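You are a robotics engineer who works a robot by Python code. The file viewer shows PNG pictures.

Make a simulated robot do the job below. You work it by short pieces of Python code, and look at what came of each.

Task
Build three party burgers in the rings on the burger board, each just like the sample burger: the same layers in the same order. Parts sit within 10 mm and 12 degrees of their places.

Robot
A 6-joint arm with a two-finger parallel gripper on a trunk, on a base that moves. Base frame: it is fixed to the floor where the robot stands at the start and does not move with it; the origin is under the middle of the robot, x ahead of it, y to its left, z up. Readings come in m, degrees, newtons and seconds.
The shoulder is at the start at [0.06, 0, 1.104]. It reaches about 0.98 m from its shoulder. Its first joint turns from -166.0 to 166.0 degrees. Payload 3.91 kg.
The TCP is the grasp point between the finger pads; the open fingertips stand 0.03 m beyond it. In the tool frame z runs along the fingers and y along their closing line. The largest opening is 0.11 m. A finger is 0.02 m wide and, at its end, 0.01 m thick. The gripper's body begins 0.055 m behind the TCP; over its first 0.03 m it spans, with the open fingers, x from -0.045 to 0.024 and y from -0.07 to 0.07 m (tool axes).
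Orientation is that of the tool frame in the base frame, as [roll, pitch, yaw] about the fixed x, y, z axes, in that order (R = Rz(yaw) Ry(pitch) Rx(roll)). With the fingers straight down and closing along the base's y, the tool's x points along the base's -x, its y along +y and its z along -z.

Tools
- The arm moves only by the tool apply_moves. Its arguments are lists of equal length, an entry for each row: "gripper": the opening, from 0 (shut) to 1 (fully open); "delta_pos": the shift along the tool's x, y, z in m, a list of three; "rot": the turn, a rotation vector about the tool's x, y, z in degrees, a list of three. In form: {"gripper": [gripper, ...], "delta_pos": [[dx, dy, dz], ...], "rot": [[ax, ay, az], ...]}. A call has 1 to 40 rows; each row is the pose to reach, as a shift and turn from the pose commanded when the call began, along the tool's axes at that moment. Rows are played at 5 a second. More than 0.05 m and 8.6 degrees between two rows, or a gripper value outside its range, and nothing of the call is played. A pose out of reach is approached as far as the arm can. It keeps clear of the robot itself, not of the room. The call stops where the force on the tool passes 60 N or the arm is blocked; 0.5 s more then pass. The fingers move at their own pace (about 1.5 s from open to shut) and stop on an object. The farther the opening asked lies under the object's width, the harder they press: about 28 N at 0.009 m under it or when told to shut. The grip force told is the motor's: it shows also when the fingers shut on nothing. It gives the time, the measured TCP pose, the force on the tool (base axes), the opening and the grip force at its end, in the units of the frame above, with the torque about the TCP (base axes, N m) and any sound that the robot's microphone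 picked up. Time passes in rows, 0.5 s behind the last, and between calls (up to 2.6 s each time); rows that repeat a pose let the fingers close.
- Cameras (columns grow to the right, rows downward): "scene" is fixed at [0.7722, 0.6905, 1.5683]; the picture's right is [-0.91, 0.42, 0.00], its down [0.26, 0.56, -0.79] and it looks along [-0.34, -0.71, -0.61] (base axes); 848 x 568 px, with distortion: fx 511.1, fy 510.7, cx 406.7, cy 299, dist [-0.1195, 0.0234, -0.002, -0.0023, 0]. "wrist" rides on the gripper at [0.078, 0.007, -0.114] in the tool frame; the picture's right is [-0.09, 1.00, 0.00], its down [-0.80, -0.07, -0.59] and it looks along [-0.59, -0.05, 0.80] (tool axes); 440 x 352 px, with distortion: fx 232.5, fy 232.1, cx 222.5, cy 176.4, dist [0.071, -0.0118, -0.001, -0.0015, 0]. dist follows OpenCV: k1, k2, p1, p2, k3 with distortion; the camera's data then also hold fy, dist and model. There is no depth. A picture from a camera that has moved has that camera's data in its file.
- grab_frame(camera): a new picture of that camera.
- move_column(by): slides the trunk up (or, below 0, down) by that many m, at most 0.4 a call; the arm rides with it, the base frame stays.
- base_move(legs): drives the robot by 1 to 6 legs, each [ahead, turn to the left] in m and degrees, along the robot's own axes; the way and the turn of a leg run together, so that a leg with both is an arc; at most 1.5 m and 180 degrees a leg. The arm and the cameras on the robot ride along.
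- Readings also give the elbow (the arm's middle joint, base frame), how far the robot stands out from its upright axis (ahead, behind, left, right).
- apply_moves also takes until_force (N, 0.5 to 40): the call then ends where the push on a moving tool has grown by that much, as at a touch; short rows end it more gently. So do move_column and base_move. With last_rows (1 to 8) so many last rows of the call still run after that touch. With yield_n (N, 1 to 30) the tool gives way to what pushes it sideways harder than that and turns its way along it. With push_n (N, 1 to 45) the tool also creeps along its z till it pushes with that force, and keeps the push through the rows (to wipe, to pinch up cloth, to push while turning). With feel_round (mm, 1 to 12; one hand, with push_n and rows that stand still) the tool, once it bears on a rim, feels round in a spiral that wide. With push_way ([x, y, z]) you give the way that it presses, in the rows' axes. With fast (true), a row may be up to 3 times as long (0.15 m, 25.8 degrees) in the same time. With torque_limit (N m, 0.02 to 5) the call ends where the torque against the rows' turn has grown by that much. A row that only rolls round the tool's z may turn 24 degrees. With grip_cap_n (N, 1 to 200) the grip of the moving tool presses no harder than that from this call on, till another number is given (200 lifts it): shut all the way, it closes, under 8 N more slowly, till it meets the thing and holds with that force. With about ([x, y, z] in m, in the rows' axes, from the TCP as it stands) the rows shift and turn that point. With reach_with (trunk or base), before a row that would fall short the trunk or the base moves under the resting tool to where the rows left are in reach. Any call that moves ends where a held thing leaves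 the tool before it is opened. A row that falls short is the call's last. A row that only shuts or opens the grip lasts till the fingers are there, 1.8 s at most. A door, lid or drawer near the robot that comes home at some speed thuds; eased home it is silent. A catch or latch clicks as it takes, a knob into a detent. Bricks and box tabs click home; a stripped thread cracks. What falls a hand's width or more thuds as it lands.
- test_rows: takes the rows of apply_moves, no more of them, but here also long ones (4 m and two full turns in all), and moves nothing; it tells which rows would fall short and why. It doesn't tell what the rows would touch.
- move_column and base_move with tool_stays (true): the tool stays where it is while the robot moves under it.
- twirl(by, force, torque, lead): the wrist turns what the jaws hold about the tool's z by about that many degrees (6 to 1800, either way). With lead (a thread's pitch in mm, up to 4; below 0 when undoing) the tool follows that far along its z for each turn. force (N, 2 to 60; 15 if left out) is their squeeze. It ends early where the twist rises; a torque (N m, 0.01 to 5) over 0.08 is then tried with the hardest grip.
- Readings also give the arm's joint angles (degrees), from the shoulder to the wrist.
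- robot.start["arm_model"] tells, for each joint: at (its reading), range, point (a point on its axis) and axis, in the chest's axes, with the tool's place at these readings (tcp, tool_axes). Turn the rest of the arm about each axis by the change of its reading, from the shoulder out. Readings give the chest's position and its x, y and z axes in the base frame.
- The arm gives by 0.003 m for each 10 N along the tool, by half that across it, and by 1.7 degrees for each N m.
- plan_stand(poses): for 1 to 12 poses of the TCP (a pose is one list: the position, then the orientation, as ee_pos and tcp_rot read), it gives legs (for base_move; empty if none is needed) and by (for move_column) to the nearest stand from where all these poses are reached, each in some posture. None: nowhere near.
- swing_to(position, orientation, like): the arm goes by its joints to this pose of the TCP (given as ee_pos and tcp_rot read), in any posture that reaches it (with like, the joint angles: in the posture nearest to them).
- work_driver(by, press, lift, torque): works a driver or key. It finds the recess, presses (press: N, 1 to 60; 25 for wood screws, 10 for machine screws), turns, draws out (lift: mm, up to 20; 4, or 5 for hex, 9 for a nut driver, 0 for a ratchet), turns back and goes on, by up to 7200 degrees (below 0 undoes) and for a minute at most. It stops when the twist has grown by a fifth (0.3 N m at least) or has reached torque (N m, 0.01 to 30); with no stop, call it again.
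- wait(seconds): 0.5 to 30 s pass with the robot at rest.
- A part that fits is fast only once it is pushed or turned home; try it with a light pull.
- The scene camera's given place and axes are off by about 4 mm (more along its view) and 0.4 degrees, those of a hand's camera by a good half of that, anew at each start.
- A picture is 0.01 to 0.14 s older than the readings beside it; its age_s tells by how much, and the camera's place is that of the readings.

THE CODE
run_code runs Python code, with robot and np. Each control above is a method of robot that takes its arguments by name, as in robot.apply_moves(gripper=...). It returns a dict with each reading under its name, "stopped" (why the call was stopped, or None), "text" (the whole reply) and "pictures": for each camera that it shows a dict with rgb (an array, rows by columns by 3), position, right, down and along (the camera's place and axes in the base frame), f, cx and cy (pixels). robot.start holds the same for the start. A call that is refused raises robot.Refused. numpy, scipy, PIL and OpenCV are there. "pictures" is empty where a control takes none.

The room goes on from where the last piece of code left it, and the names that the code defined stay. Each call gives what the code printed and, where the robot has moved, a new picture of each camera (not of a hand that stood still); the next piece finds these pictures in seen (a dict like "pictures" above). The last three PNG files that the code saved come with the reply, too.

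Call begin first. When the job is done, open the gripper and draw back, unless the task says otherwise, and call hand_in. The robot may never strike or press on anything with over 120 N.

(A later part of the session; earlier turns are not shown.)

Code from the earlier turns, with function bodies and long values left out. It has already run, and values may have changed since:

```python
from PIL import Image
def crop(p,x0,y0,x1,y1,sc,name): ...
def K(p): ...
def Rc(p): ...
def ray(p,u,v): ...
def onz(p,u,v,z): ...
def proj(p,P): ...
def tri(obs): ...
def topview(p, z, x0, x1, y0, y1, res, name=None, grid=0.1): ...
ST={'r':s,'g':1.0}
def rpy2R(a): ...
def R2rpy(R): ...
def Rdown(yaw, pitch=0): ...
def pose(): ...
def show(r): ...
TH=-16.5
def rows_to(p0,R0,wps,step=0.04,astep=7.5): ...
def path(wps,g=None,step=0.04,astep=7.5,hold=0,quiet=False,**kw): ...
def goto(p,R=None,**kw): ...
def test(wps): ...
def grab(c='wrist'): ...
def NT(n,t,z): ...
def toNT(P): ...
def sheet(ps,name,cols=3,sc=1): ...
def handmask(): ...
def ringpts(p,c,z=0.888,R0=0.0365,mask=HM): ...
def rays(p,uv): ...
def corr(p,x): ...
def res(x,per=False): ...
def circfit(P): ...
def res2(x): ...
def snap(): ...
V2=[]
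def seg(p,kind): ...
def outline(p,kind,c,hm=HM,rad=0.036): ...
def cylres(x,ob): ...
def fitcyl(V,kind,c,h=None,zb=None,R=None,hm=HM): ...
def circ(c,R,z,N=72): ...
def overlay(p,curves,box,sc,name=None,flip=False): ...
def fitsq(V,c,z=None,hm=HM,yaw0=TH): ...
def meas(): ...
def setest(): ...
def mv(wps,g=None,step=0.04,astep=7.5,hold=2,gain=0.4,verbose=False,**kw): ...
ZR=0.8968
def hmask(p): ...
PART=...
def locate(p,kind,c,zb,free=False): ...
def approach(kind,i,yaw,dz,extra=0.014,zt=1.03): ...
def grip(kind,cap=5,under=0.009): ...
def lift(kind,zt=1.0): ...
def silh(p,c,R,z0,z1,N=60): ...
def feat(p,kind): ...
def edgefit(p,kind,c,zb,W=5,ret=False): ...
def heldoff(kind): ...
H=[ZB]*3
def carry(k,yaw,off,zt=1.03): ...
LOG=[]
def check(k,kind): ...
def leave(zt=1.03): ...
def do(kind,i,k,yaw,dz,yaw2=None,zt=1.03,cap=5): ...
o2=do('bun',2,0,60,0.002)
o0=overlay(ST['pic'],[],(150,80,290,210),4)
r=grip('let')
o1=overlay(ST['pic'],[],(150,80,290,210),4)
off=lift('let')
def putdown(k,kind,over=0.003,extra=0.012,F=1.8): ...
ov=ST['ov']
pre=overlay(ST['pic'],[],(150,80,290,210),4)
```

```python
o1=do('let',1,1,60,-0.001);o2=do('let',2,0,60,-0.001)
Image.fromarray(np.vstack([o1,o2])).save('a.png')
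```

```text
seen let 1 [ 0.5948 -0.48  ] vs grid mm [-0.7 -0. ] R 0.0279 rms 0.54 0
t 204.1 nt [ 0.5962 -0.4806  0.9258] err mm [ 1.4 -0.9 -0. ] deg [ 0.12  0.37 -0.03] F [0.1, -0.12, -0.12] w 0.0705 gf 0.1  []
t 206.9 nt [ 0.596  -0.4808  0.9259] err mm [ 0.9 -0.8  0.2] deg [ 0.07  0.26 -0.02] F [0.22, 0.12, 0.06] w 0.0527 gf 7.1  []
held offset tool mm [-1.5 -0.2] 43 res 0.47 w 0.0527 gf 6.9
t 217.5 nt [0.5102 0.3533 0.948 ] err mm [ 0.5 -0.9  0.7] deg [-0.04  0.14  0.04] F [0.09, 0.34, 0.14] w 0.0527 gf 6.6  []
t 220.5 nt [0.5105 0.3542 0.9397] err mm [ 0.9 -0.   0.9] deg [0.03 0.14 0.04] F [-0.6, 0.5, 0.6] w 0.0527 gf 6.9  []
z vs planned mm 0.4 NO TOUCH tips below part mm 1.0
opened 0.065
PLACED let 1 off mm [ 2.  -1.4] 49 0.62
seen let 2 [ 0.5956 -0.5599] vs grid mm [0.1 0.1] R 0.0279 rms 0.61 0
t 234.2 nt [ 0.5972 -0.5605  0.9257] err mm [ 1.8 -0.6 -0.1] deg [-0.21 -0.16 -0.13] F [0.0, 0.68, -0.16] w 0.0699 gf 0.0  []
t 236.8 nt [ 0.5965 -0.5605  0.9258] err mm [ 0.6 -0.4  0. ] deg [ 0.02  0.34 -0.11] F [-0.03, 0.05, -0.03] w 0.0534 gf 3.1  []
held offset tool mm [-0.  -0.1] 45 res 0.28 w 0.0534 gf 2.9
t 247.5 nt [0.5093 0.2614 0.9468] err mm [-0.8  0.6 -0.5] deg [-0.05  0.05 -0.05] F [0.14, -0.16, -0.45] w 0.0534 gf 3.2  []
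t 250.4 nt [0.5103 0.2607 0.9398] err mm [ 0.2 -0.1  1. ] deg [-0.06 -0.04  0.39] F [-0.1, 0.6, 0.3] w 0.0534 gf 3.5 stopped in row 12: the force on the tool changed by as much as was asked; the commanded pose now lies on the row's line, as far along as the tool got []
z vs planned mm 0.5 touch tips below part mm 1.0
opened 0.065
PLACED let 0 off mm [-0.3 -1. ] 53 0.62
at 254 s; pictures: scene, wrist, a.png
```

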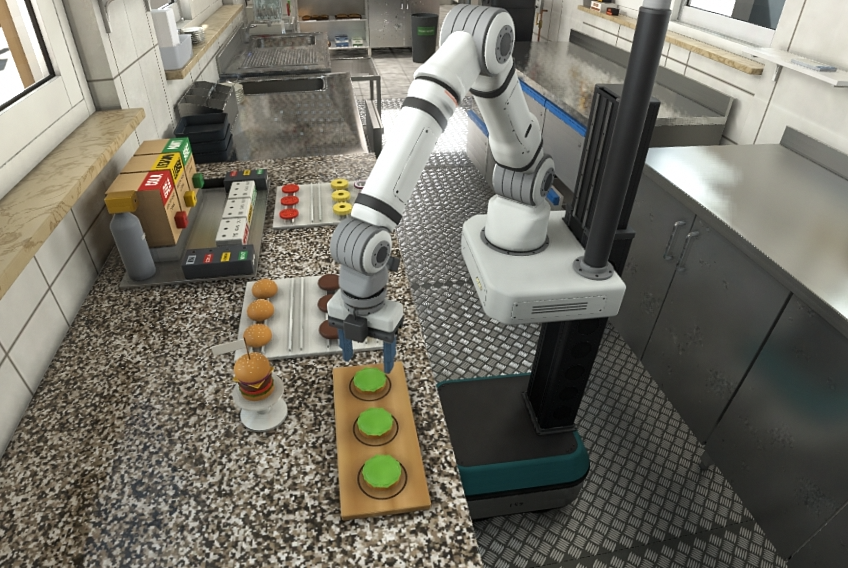

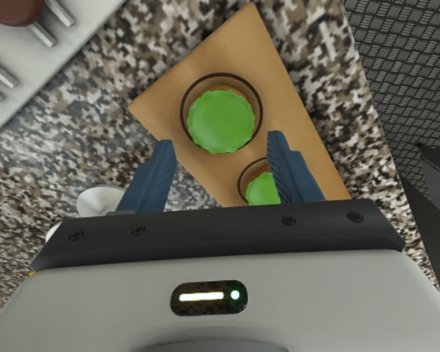

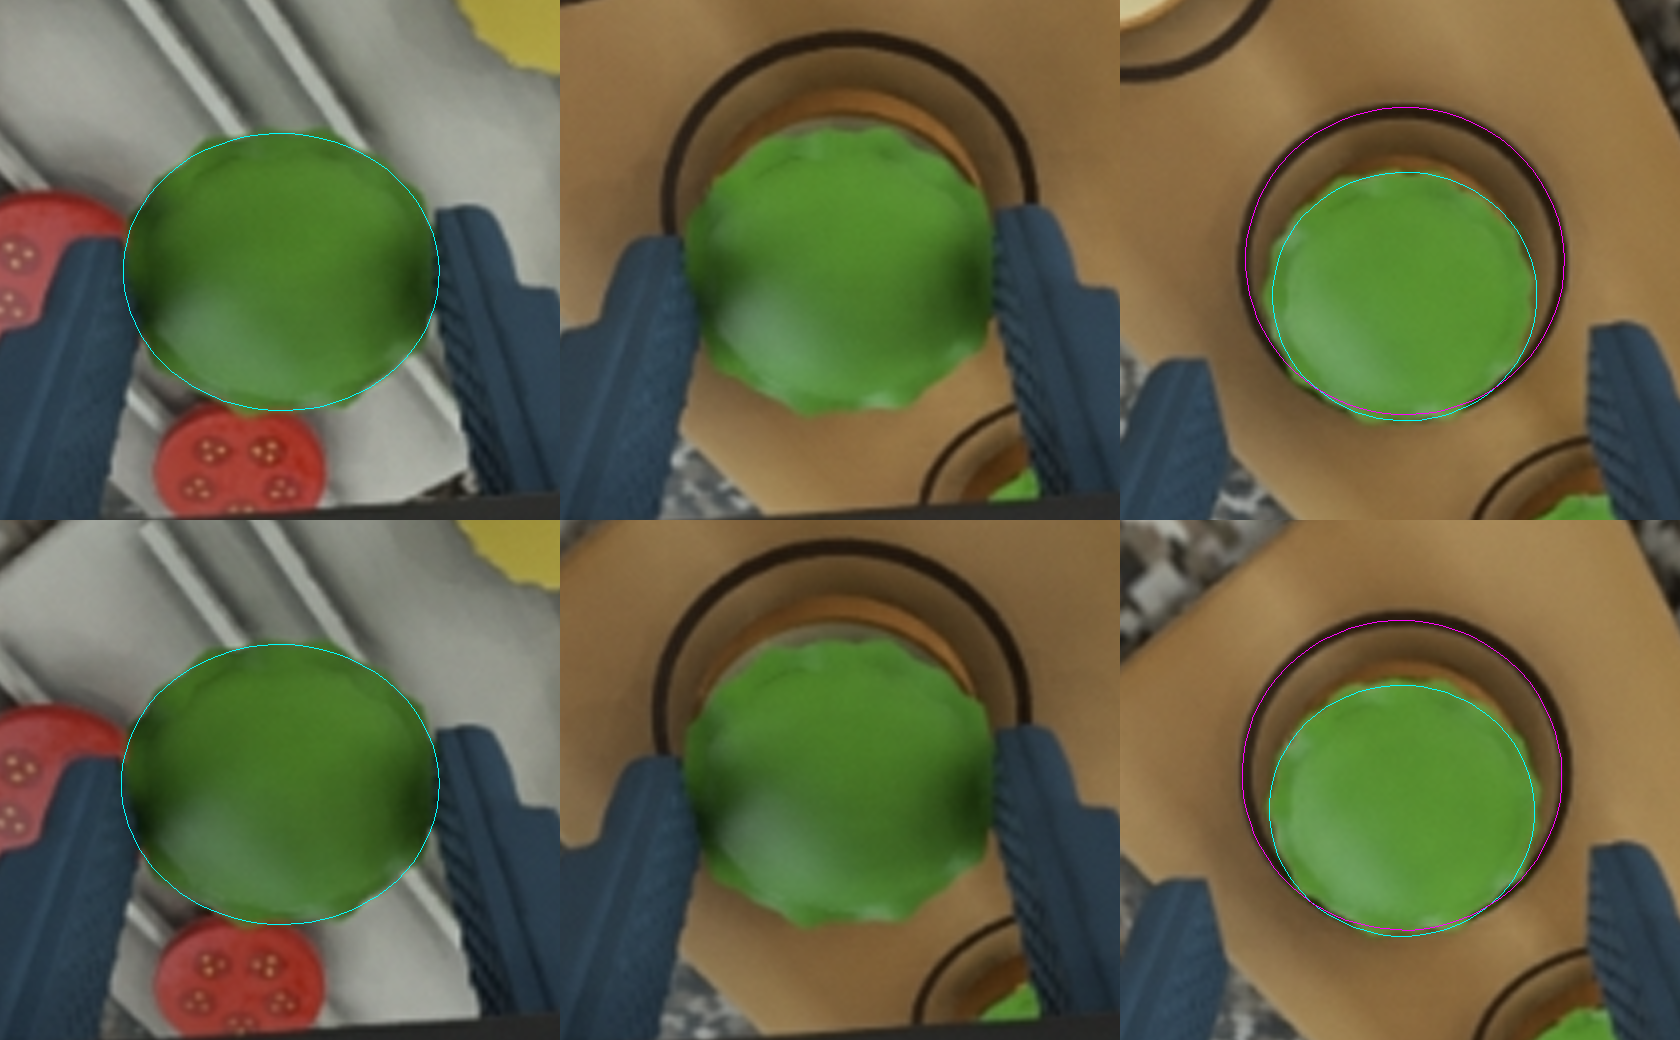

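```python
for uv in [(320,140),(335,170),(335,195),(352,148)]:
    print([toNT(onz(V2[5],*uv,z))[:2] for z in (0.885,0.905,0.925)])
o1=do('tom',0,2,60,0.001)
Image.fromarray(o1).save('a.png')
```

```text
[array([ 0.7418, -0.5701]), array([ 0.7334, -0.5588]), array([ 0.7251, -0.5476])]
[array([ 0.7701, -0.62  ]), array([ 0.7596, -0.6051]), array([ 0.7492, -0.5902])]
[array([ 0.7791, -0.6674]), array([ 0.768 , -0.6491]), array([ 0.7569, -0.6307])]
[array([ 0.7847, -0.5861]), array([ 0.7732, -0.5737]), array([ 0.7617, -0.5613])]
seen tom 0 [ 0.6697 -0.3991] vs grid mm [0.7 1.4] R 0.026 rms 0.13 0
t 263.4 nt [ 0.6693 -0.4001  0.9268] err mm [ 0.6 -0.5 -1. ] deg [ 0.19 -0.02 -0.13] F [0.75, -0.54, -0.24] w 0.065 gf 0.0  []
t 266.0 nt [ 0.6692 -0.4     0.927 ] err mm [ 0.3 -0.3 -0.5] deg [ 0.05  0.05 -0.09] F [-0.09, 0.02, 0.5] w 0.0517 gf 4.8  []
held offset tool mm [-0.2 -0. ] 49 res 0.23 w 0.0517 gf 4.6
t 276.7 nt [0.5122 0.4482 0.9551] err mm [ 1.6 -1.8  2.1] deg [-0.25 -0.13 -0.1 ] F [0.06, -0.21, 0.1] w 0.0517 gf 5.1  []
t 280.5 nt [0.5103 0.4484 0.944 ] err mm [-0.3 -1.5  2. ] deg [ 0.18 -0.23 -0.11] F [-0.1, 0.2, -0.1] w 0.0517 gf 4.3  []
z vs planned mm -1.0 NO TOUCH tips below part mm 0
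opened 0.0636
PLACED tom 2 off mm [ 0.1 -1.9] 58 0.3
at 284 s; pictures: scene, wrist, a.png
```

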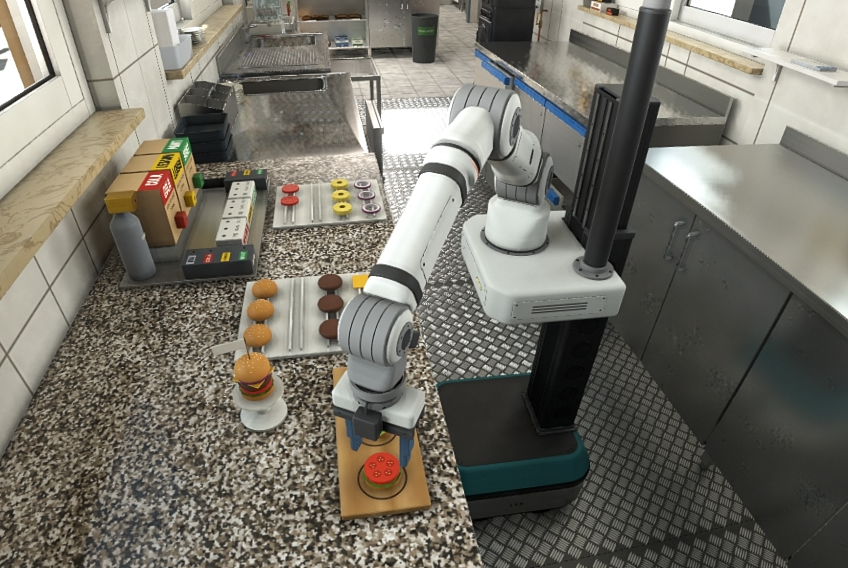

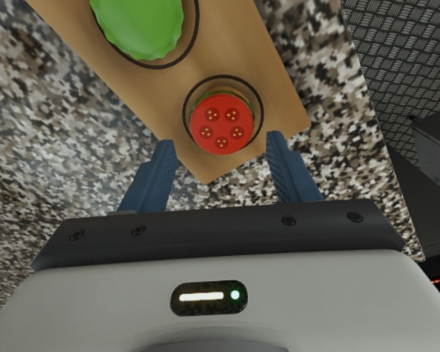

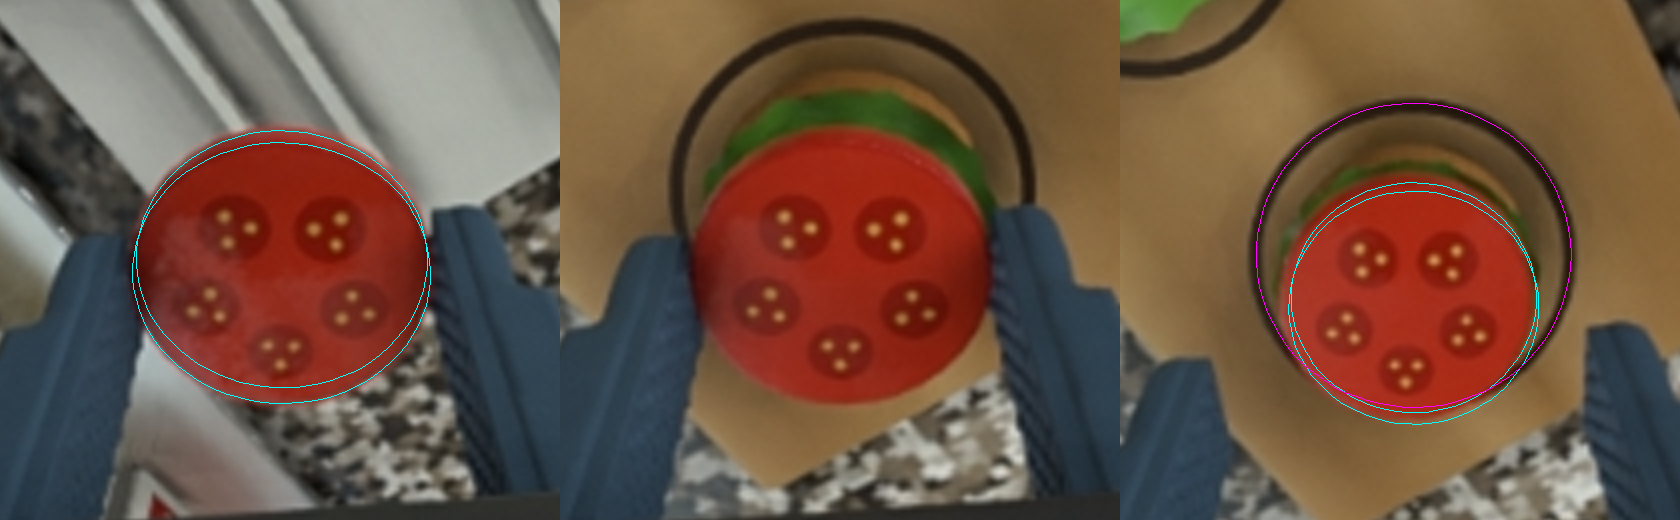

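```python
def putdown(k,kind,over=0.0055,extra=0.012,F=1.8):
    c,R=ST['tgt']
    below=max(0,ZR+0.03-ST['gz'])
    if below>0: over=0.003
    r=mv([(c-[0,0,over],R)],step=0.0007,until_force=F,hold=1,verbose=True)
    z=ST['pic']['tp'][2];print('z vs planned mm',round((z-c[2])*1000,1),'touch' if r['stopped'] else 'NO TOUCH','tips below part mm',round(below*1000,1))
    LOG.append((k,kind,z-(ST['gz']-ZR),bool(r['stopped'])))
    assert z-c[2]<0.0045
    if (below>0 or kind in('onion','tom')): mv([(ST['cp']+[0,0,0.0007],None)],hold=0,gain=0)
    w=ST['r']['gripper_width']
    mv([(ST['cp'],None)],g=min(1,(w+extra)/0.11),hold=4,gain=0)
    assert ST['r']['gripper_width']>w+0.006
    p=ST['cp']
    mv([(p+[0,0,0.012],None)],step=0.004,hold=0,gain=0)
    mv([(p+[0,0,0.04],None)],step=0.015,gain=0.3)
    check(k,kind)
o1=do('tom',1,1,60,0.0015)
print(test([(NT(0.52,0.12,1.03),Rdown(TH+60)),(NT(0.669,-0.56,1.03),Rdown(TH+60)),(NT(0.669,-0.56,0.925),Rdown(TH+60))]))
o2=do('tom',2,0,60,0.0015)
Image.fromarray(np.vstack([o1,o2])).save('a.png')
```

```text
seen tom 1 [ 0.6694 -0.4796] vs grid mm [0.4 0.4] R 0.026 rms 0.13 0
t 293.8 nt [ 0.6696 -0.481   0.9291] err mm [-0.1 -0.8  0.8] deg [-0.12  0.15 -0.01] F [0.28, 0.12, 0.27] w 0.0658 gf 0.1  []
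t 296.2 nt [ 0.6693 -0.4813  0.9287] err mm [-0.4 -0.8  0.1] deg [-0.15  0.12 -0.11] F [-0.04, 0.04, 0.26] w 0.0521 gf 6.0  []
held offset tool mm [-2.2 -0. ] 51 res 0.22 w 0.0521 gf 5.1
t 306.4 nt [0.51   0.3523 0.9533] err mm [ 0.6 -1.2 -0.8] deg [-0.16  0.19 -0.12] F [-0.34, 0.35, 0.07] w 0.0521 gf 5.8  []
t 309.8 nt [0.5092 0.3537 0.9456] err mm [-0.3  0.2  5.1] deg [-0.1   0.18 -0.06] F [-0.6, -0.2, 0.8] w 0.0521 gf 5.5 stopped in row 15: the force on the tool changed by as much as was asked; the commanded pose now lies on the row's line, as far along as the tool got []
z vs planned mm -0.4 touch tips below part mm 0
PLACED tom 1 off mm [-1.7 -0.9] 59 0.27
every row is in reach
seen tom 2 [ 0.6702 -0.5597] vs grid mm [1.2 0.3] R 0.0259 rms 0.11 0
t 323.3 nt [ 0.6683 -0.559   0.9303] err mm [-0.5  0.   2. ] deg [ 0.04 -0.16 -0.1 ] F [0.33, -0.1, -0.42] w 0.066 gf 0.0  []
t 325.9 nt [ 0.6687 -0.559   0.9298] err mm [0.1 0.  0.9] deg [-0.05 -0.1  -0.08] F [0.05, -0.01, 0.0] w 0.0517 gf 5.5  []
held offset tool mm [-0.8 -0.1] 44 res 0.31 w 0.0517 gf 6.0
t 335.8 nt [0.5097 0.2613 0.9562] err mm [-0.1  1.2  1.8] deg [ 0.21  0.02 -0.03] F [0.3, 0.04, -0.77] w 0.0517 gf 5.4  []
t 339.6 nt [0.5104 0.2599 0.9459] err mm [ 0.6 -0.2  5. ] deg [ 0.16  0.03 -0.07] F [-0.3, 0.4, 1.1] w 0.0517 gf 4.6 stopped in row 16: the force on the tool changed by as much as was asked; the commanded pose now lies on the row's line, as far along as the tool got []
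z vs planned mm -0.5 touch tips below part mm 0
PLACED tom 0 off mm [ 0.4 -1. ] 58 0.27
at 343 s; pictures: scene, wrist, a.png
```

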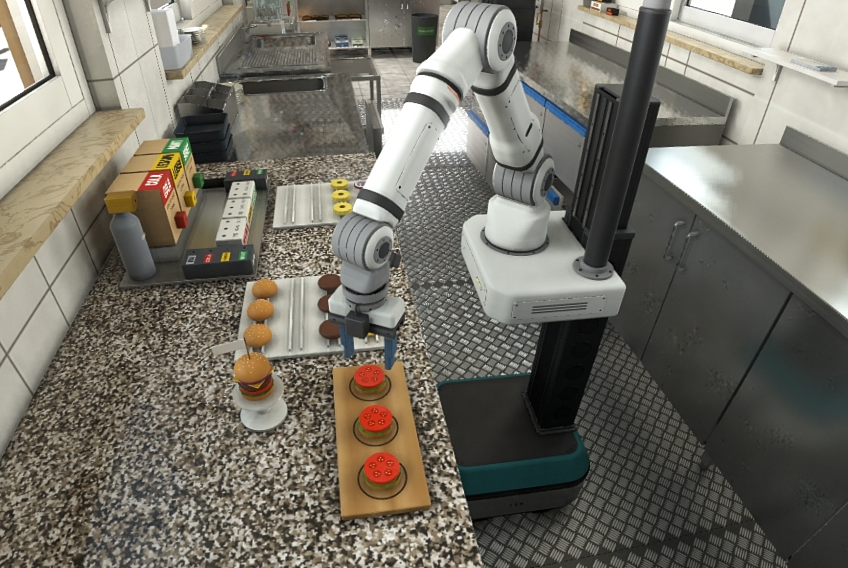

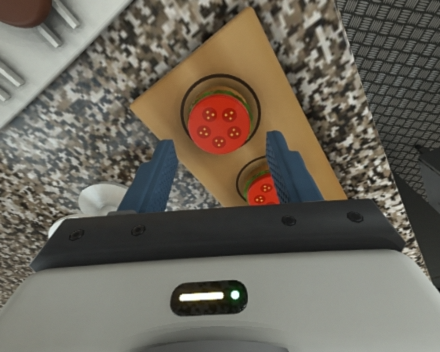

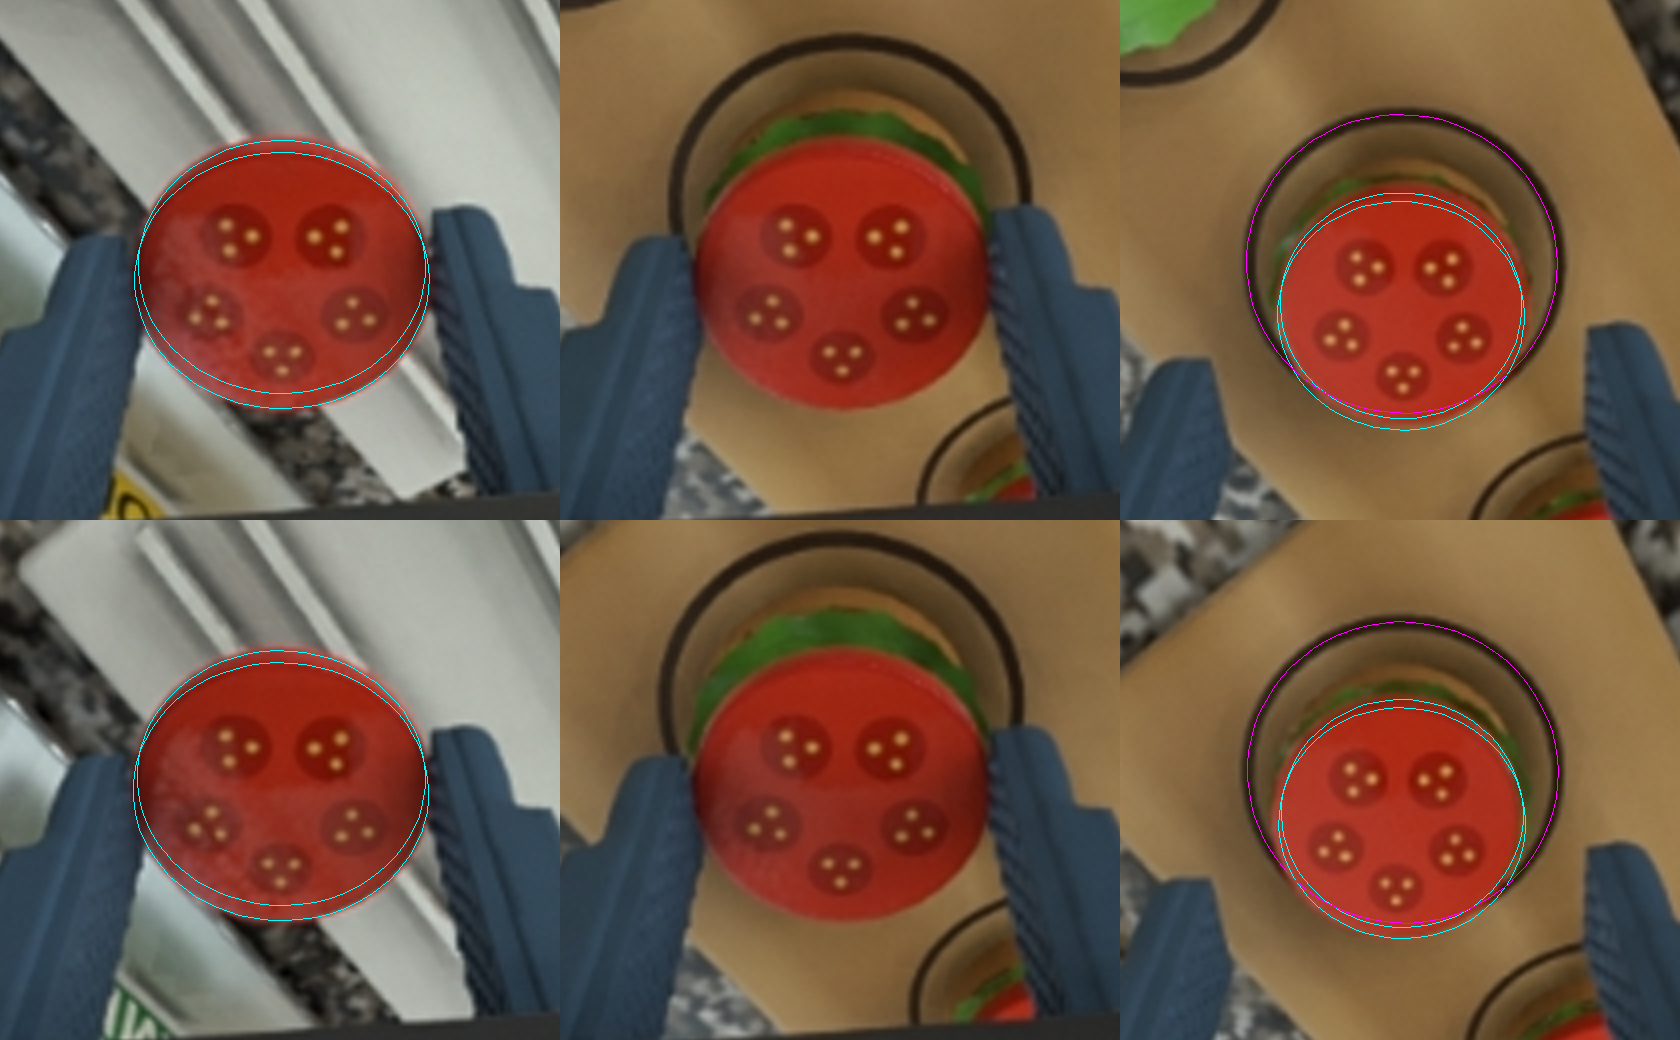

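```python
H=[h-0.0005 for h in H]
o1=do('patty',0,2,60,0.002)
Image.fromarray(o1).save('a.png')
```

```text
seen patty 0 [0.5685 0.1063] vs grid mm [-0.   1.1] R 0.0264 rms 0.35 0
t 349.6 nt [0.5688 0.1061 0.9302] err mm [0.2 0.  1.4] deg [-0.09  0.01  0.14] F [-0.13, -0.25, 0.19] w 0.0668 gf 0.0  []
t 352.0 nt [0.5693 0.1062 0.9306] err mm [0.6 0.2 1.4] deg [-0.07  0.01  0.1 ] F [-0.21, 0.05, 0.39] w 0.0548 gf 6.3  []
held offset tool mm [1.4 0.2] 48 res 0.36 w 0.0548 gf 6.1
t 359.5 nt [0.5108 0.4528 0.9607] err mm [-0.8  1.6 -0.5] deg [0.07 0.03 0.2 ] F [-0.15, -0.48, -0.42] w 0.0548 gf 6.7  []
t 362.7 nt [0.5115 0.4511 0.9541] err mm [-0.1 -0.1  6.3] deg [0.04 0.06 0.25] F [1.0, 0.5, 1.6] w 0.0548 gf 6.7 stopped in row 13: the force on the tool changed by as much as was asked; the commanded pose now lies on the row's line, as far along as the tool got []
z vs planned mm 0.8 touch tips below part mm 0
PLACED patty 2 off mm [-0.4  2.1] 38 0.43
at 366 s; pictures: scene, wrist, a.png
```

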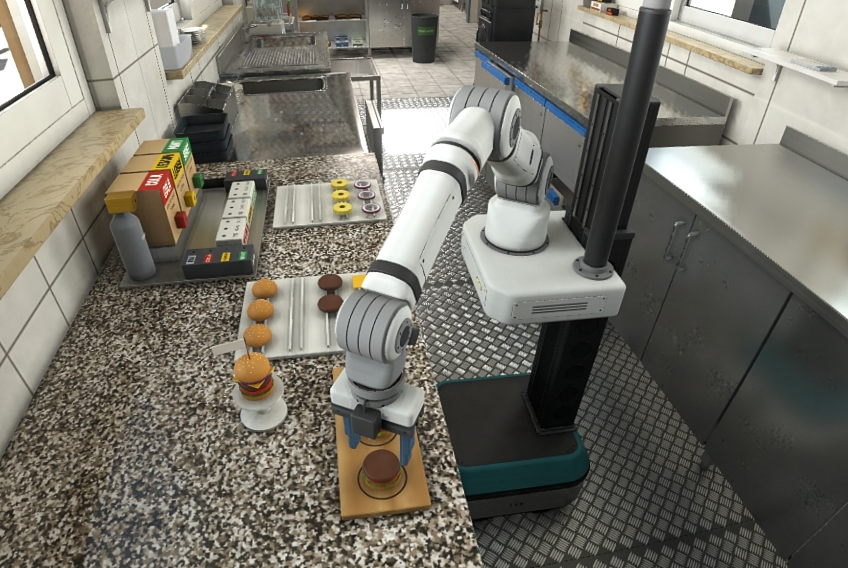

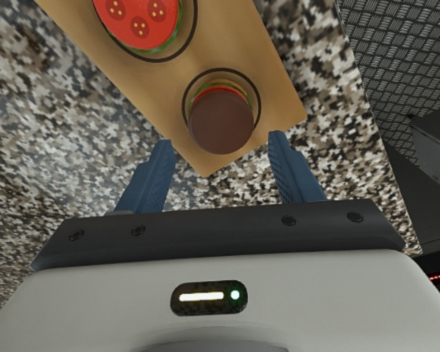

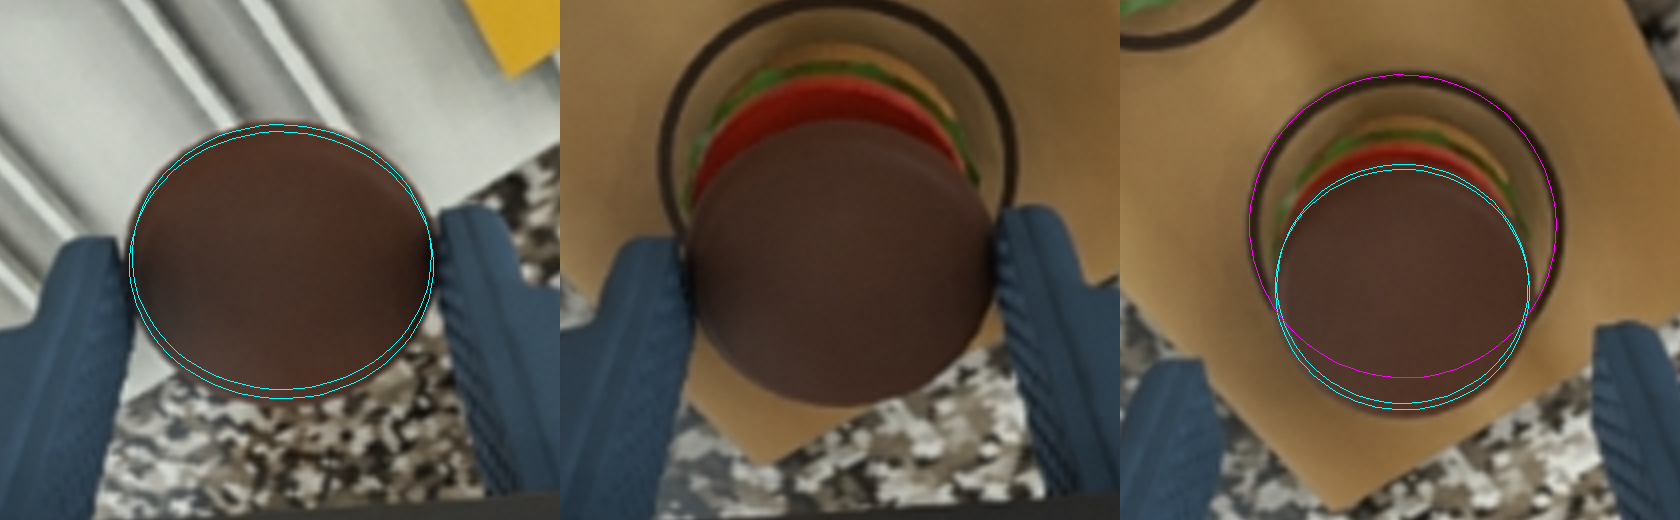

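```python
PART['patty']['R']=0.027;PART['patty']['w']=0.0548
o1=do('patty',1,1,60,0.002);o2=do('patty',2,0,60,0.002)
Image.fromarray(np.vstack([o1,o2])).save('a.png')
```

```text
seen patty 1 [0.5695 0.0228] vs grid mm [ 1.  -2.7] R 0.0261 rms 0.38 0
t 373.3 nt [0.566  0.0251 0.9286] err mm [-2.2  0.4 -0.2] deg [-0.07 -0.17  0.12] F [-0.21, -0.17, 0.23] w 0.0678 gf 0.1  []
t 376.1 nt [0.5659 0.0247 0.9281] err mm [-1.6 -0.1 -0.7] deg [-0.05 -0.19 -0.47] F [-0.18, -0.15, 0.57] w 0.0547 gf 5.7  []
held offset tool mm [-0.6 -0. ] 49 res 0.19 w 0.0547 gf 5.6
t 383.1 nt [0.5111 0.3539 0.961 ] err mm [ 0.9 -1.   0.2] deg [ 0.   -0.04  0.05] F [-0.23, 0.31, -0.41] w 0.0547 gf 6.3  []
t 386.7 nt [0.5104 0.3527 0.9519] err mm [ 0.2 -2.2  4.6] deg [-0.07 -0.1   0.11] F [-0.3, 0.7, 1.4] w 0.0547 gf 5.9 stopped in row 15: the force on the tool changed by as much as was asked; the commanded pose now lies on the row's line, as far along as the tool got []
z vs planned mm -0.9 touch tips below part mm 0
PLACED patty 1 off mm [-1.1 -2.3] 48 0.5
seen patty 2 [ 0.5675 -0.0544] vs grid mm [-1.  -0.2] R 0.0266 rms 0.28 0
t 397.0 nt [ 0.5687 -0.054   0.928 ] err mm [ 1.   0.1 -0.8] deg [ 0.36  0.14 -0.06] F [0.28, 0.32, 0.25] w 0.0677 gf 0.0  []
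t 399.6 nt [ 0.5683 -0.0535  0.9283] err mm [ 0.3  0.6 -0.3] deg [-0.09  0.33  0.02] F [0.25, -0.18, 0.24] w 0.0549 gf 6.4  []
held offset tool mm [ 0.7 -0.1] 49 res 0.21 w 0.0549 gf 6.0
t 406.6 nt [0.5118 0.2606 0.9598] err mm [ 1.2 -0.8 -0.8] deg [-0.05 -0.03  0.  ] F [0.46, -0.39, -0.05] w 0.0549 gf 7.1  []
t 409.8 nt [0.5101 0.2613 0.9525] err mm [-0.5 -0.1  5.4] deg [-0.11 -0.01  0.  ] F [0.0, 0.0, 0.7] w 0.0549 gf 6.6 stopped in row 13: the force on the tool changed by as much as was asked; the commanded pose now lies on the row's line, as far along as the tool got []
z vs planned mm -0.1 touch tips below part mm 0
PLACED patty 0 off mm [ 0.5 -0.4] 52 0.43
at 413 s; pictures: scene, wrist, a.png
```

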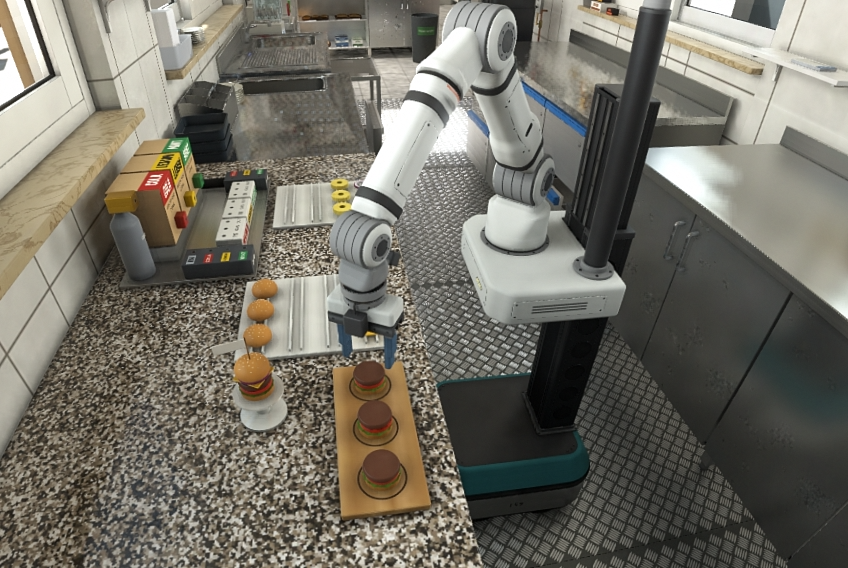

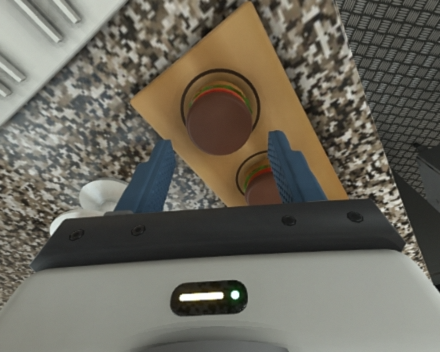

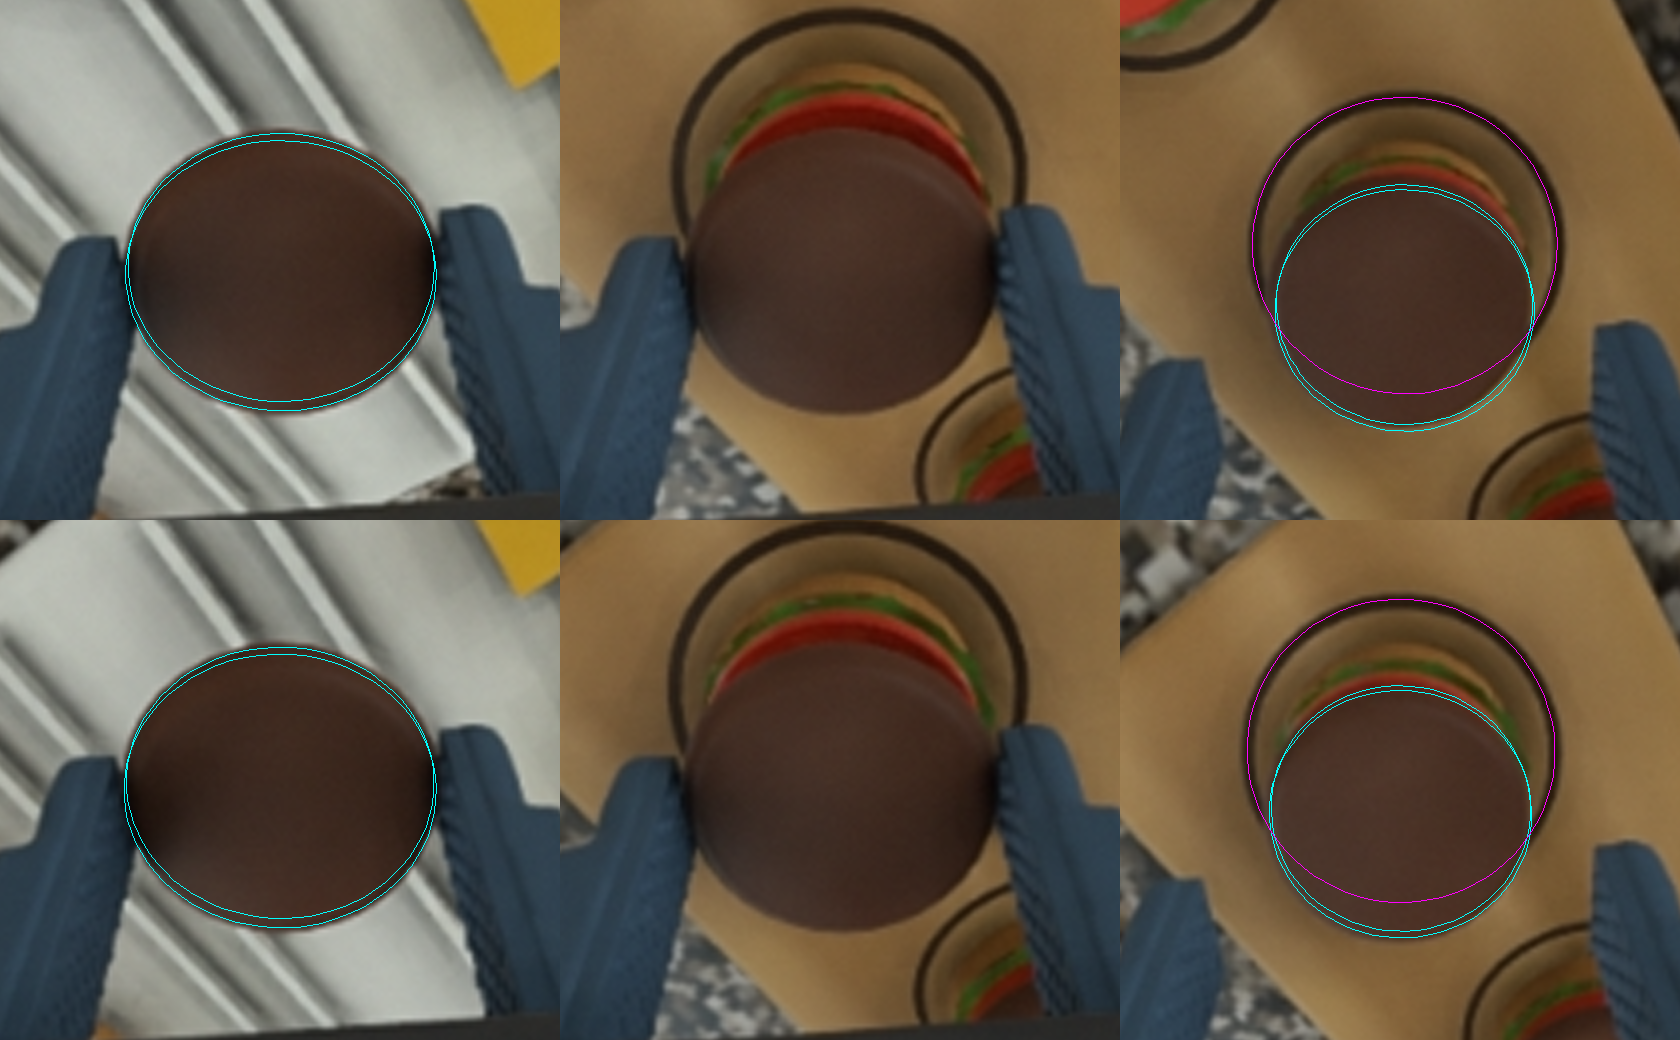

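```python
leave()
r=approach('cheese',0,90,-0.001);assert not r['stopped']
o0=overlay(ST['pic'],[],(150,80,290,210),4)
r=grip('cheese');o1=overlay(ST['pic'],[],(150,80,290,210),4)
off=lift('cheese')
Image.fromarray(np.hstack([o0,o1,ST['ov']])).save('a.png')
```

```text
seen cheese 0 [0.4948 0.1058] vs grid mm [0.3 0.6] R 0.0238 rms 0.13 73.23128984920919
t 419.6 nt [0.4943 0.1049 0.9249] err mm [-0.  -0.6 -0.9] deg [ 0.   -0.06  0.09] F [0.07, 0.05, -0.36] w 0.0617 gf 0.0  []
t 422.0 nt [0.4947 0.105  0.9248] err mm [ 0.4 -0.3 -0.7] deg [-0.01  0.01  0.06] F [-0.17, -0.04, 0.29] w 0.0476 gf 5.9  []
held offset tool mm [-1.2  0. ] (np.float64(0.0238), np.float64(73.8)) res 1.9 w 0.0476 gf 5.9
at 425 s; pictures: scene, wrist, a.png
```

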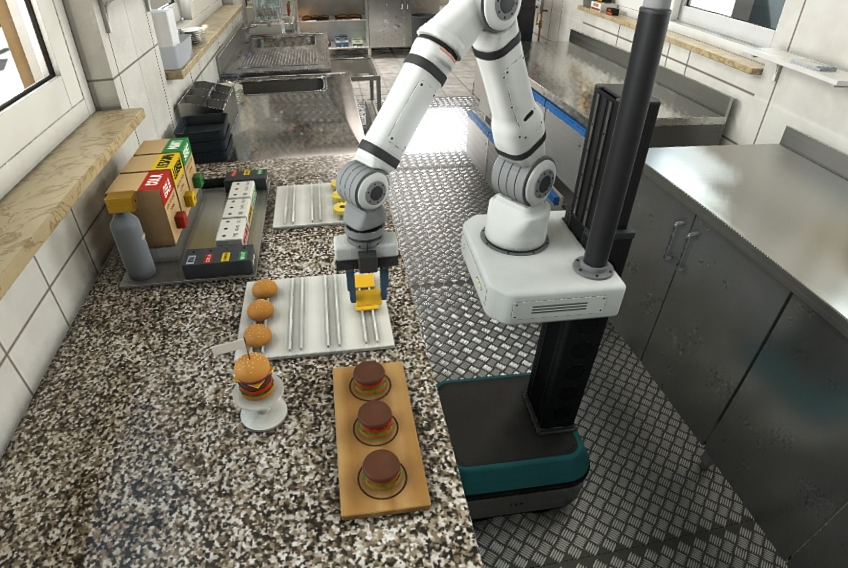

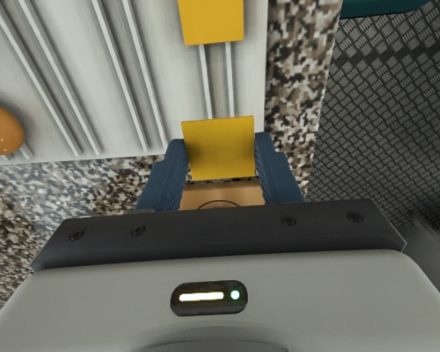

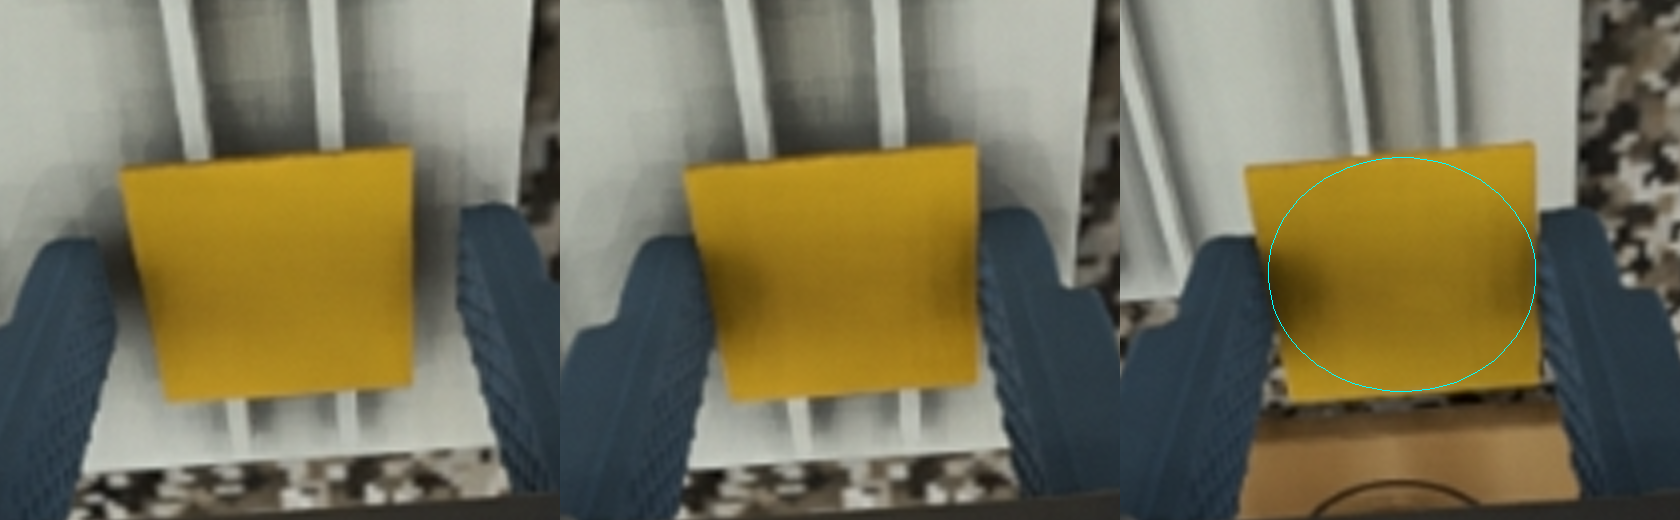

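```python
ov=ST['ov'];carry(2,60,off,zt=1.04);assert ST['r']['grip_force']>2
pre=overlay(ST['pic'],[],(150,80,290,210),4)
putdown(2,'cheese',extra=0.014)
Image.fromarray(np.hstack([ov,pre,ST['ov2']])).save('a.png')
```

```text
t 430.4 nt [0.511  0.4488 0.9695] err mm [ 0.8 -0.2  0. ] deg [-0.06 -0.06 -0.07] F [-0.35, 0.0, -0.28] w 0.0476 gf 6.0  []
t 433.3 nt [0.5105 0.4479 0.9627] err mm [ 0.4 -1.1  4.2] deg [ 0.1   0.35 -0.07] F [-0.7, 0.0, 1.8] w 0.0476 gf 5.7 stopped in row 12: the force on the tool changed by as much as was asked; the commanded pose now lies on the row's line, as far along as the tool got []
z vs planned mm 1.2 touch tips below part mm 1.3
PLACED cheese 2 off mm [-0.9 -2.5] (np.float64(0.0247), np.float64(44.3)) 1.75
at 437 s; pictures: scene, wrist, a.png
```

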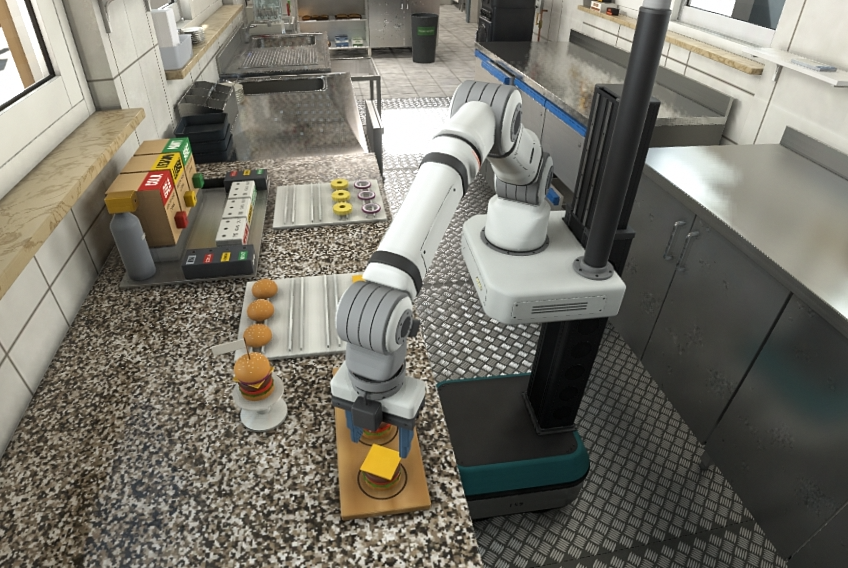

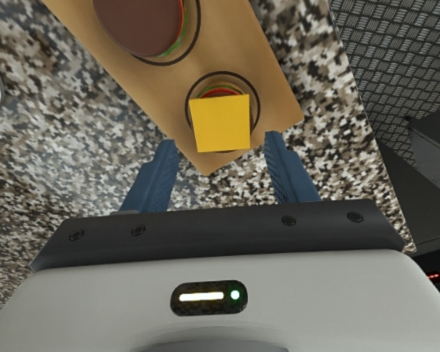

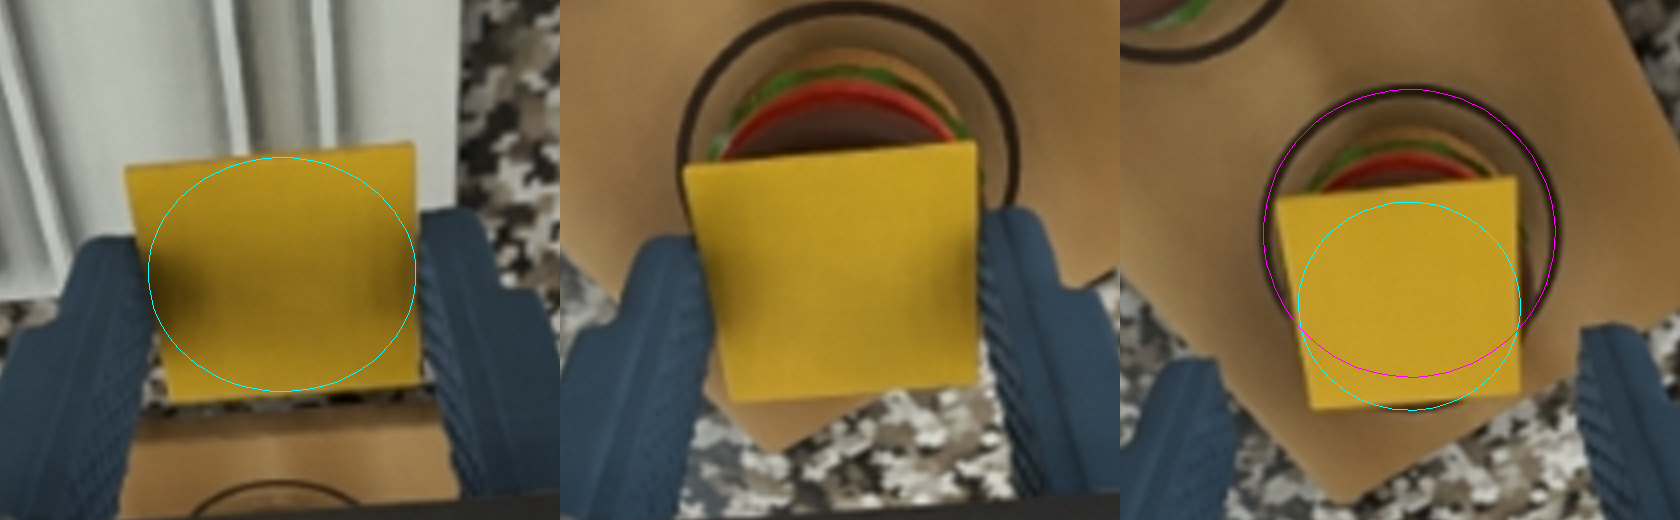

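```python
o1=do('cheese',1,1,90,-0.001,yaw2=60,zt=1.04);o2=do('cheese',2,0,90,-0.001,yaw2=60,zt=1.04)
Image.fromarray(np.vstack([o1,o2])).save('a.png')
```

```text
seen cheese 1 [0.495  0.0266] vs grid mm [0.5 1.1] R 0.024 rms 0.16 73.38332790862106
t 444.8 nt [0.4952 0.028  0.9256] err mm [ 0.1  2.4 -0.2] deg [-0.07  0.29 -0.24] F [0.25, -0.18, 0.13] w 0.0617 gf 0.1  []
t 447.4 nt [0.4949 0.0273 0.9259] err mm [-0.1  1.1  0.2] deg [ 0.18  0.25 -0.13] F [0.06, -0.02, 0.09] w 0.0478 gf 5.5  []
held offset tool mm [ 1.  -0.1] (np.float64(0.0237), np.float64(73.9)) res 1.11 w 0.0478 gf 5.5
t 455.0 nt [0.5118 0.3562 0.9682] err mm [ 0.8 -0.2 -1.6] deg [ 0.26 -0.04 -0.03] F [0.13, 0.19, -0.33] w 0.0478 gf 5.5  []
t 457.8 nt [0.5117 0.3552 0.9628] err mm [ 0.7 -1.1  4.1] deg [-0.08  0.06 -0.15] F [-0.2, 0.5, 1.3] w 0.0478 gf 5.6 stopped in row 11: the force on the tool changed by as much as was asked; the commanded pose now lies on the row's line, as far along as the tool got []
z vs planned mm 1.1 touch tips below part mm 1.1
PLACED cheese 1 off mm [-1.1 -0.7] (np.float64(0.0247), np.float64(44.4)) 1.84
seen cheese 2 [ 0.4942 -0.0538] vs grid mm [-0.3  0.4] R 0.024 rms 0.16 73.49508607227155
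t 468.7 nt [ 0.4948 -0.0545  0.9263] err mm [ 0.6 -0.4  0.5] deg [-0.    0.22  0.12] F [-0.25, -0.02, -0.47] w 0.0616 gf 0.0  []
t 471.3 nt [ 0.4958 -0.0544  0.9256] err mm [ 1.5 -0.2 -0.4] deg [ 0.06 -0.23  0.13] F [-0.24, -0.07, 0.1] w 0.0477 gf 5.8  []
held offset tool mm [-0.3 -0. ] (np.float64(0.0237), np.float64(73.6)) res 1.54 w 0.0477 gf 6.0
t 478.8 nt [0.5114 0.2604 0.9694] err mm [ 1.3 -0.1 -0.6] deg [-0.11 -0.    0.14] F [0.1, 0.46, -0.1] w 0.0477 gf 5.6  []
t 481.9 nt [0.5108 0.2603 0.9624] err mm [ 0.7 -0.2  3.4] deg [-0.15 -0.04  0.06] F [-1.2, -0.4, 2.4] w 0.0477 gf 5.8 stopped in row 13: the force on the tool changed by as much as was asked; the commanded pose now lies on the row's line, as far along as the tool got []
z vs planned mm 0.4 touch tips below part mm 0.8
PLACED cheese 0 off mm [-0.1  0. ] (np.float64(0.0246), np.float64(43.8)) 0.37
at 486 s; pictures: scene, wrist, a.png
```

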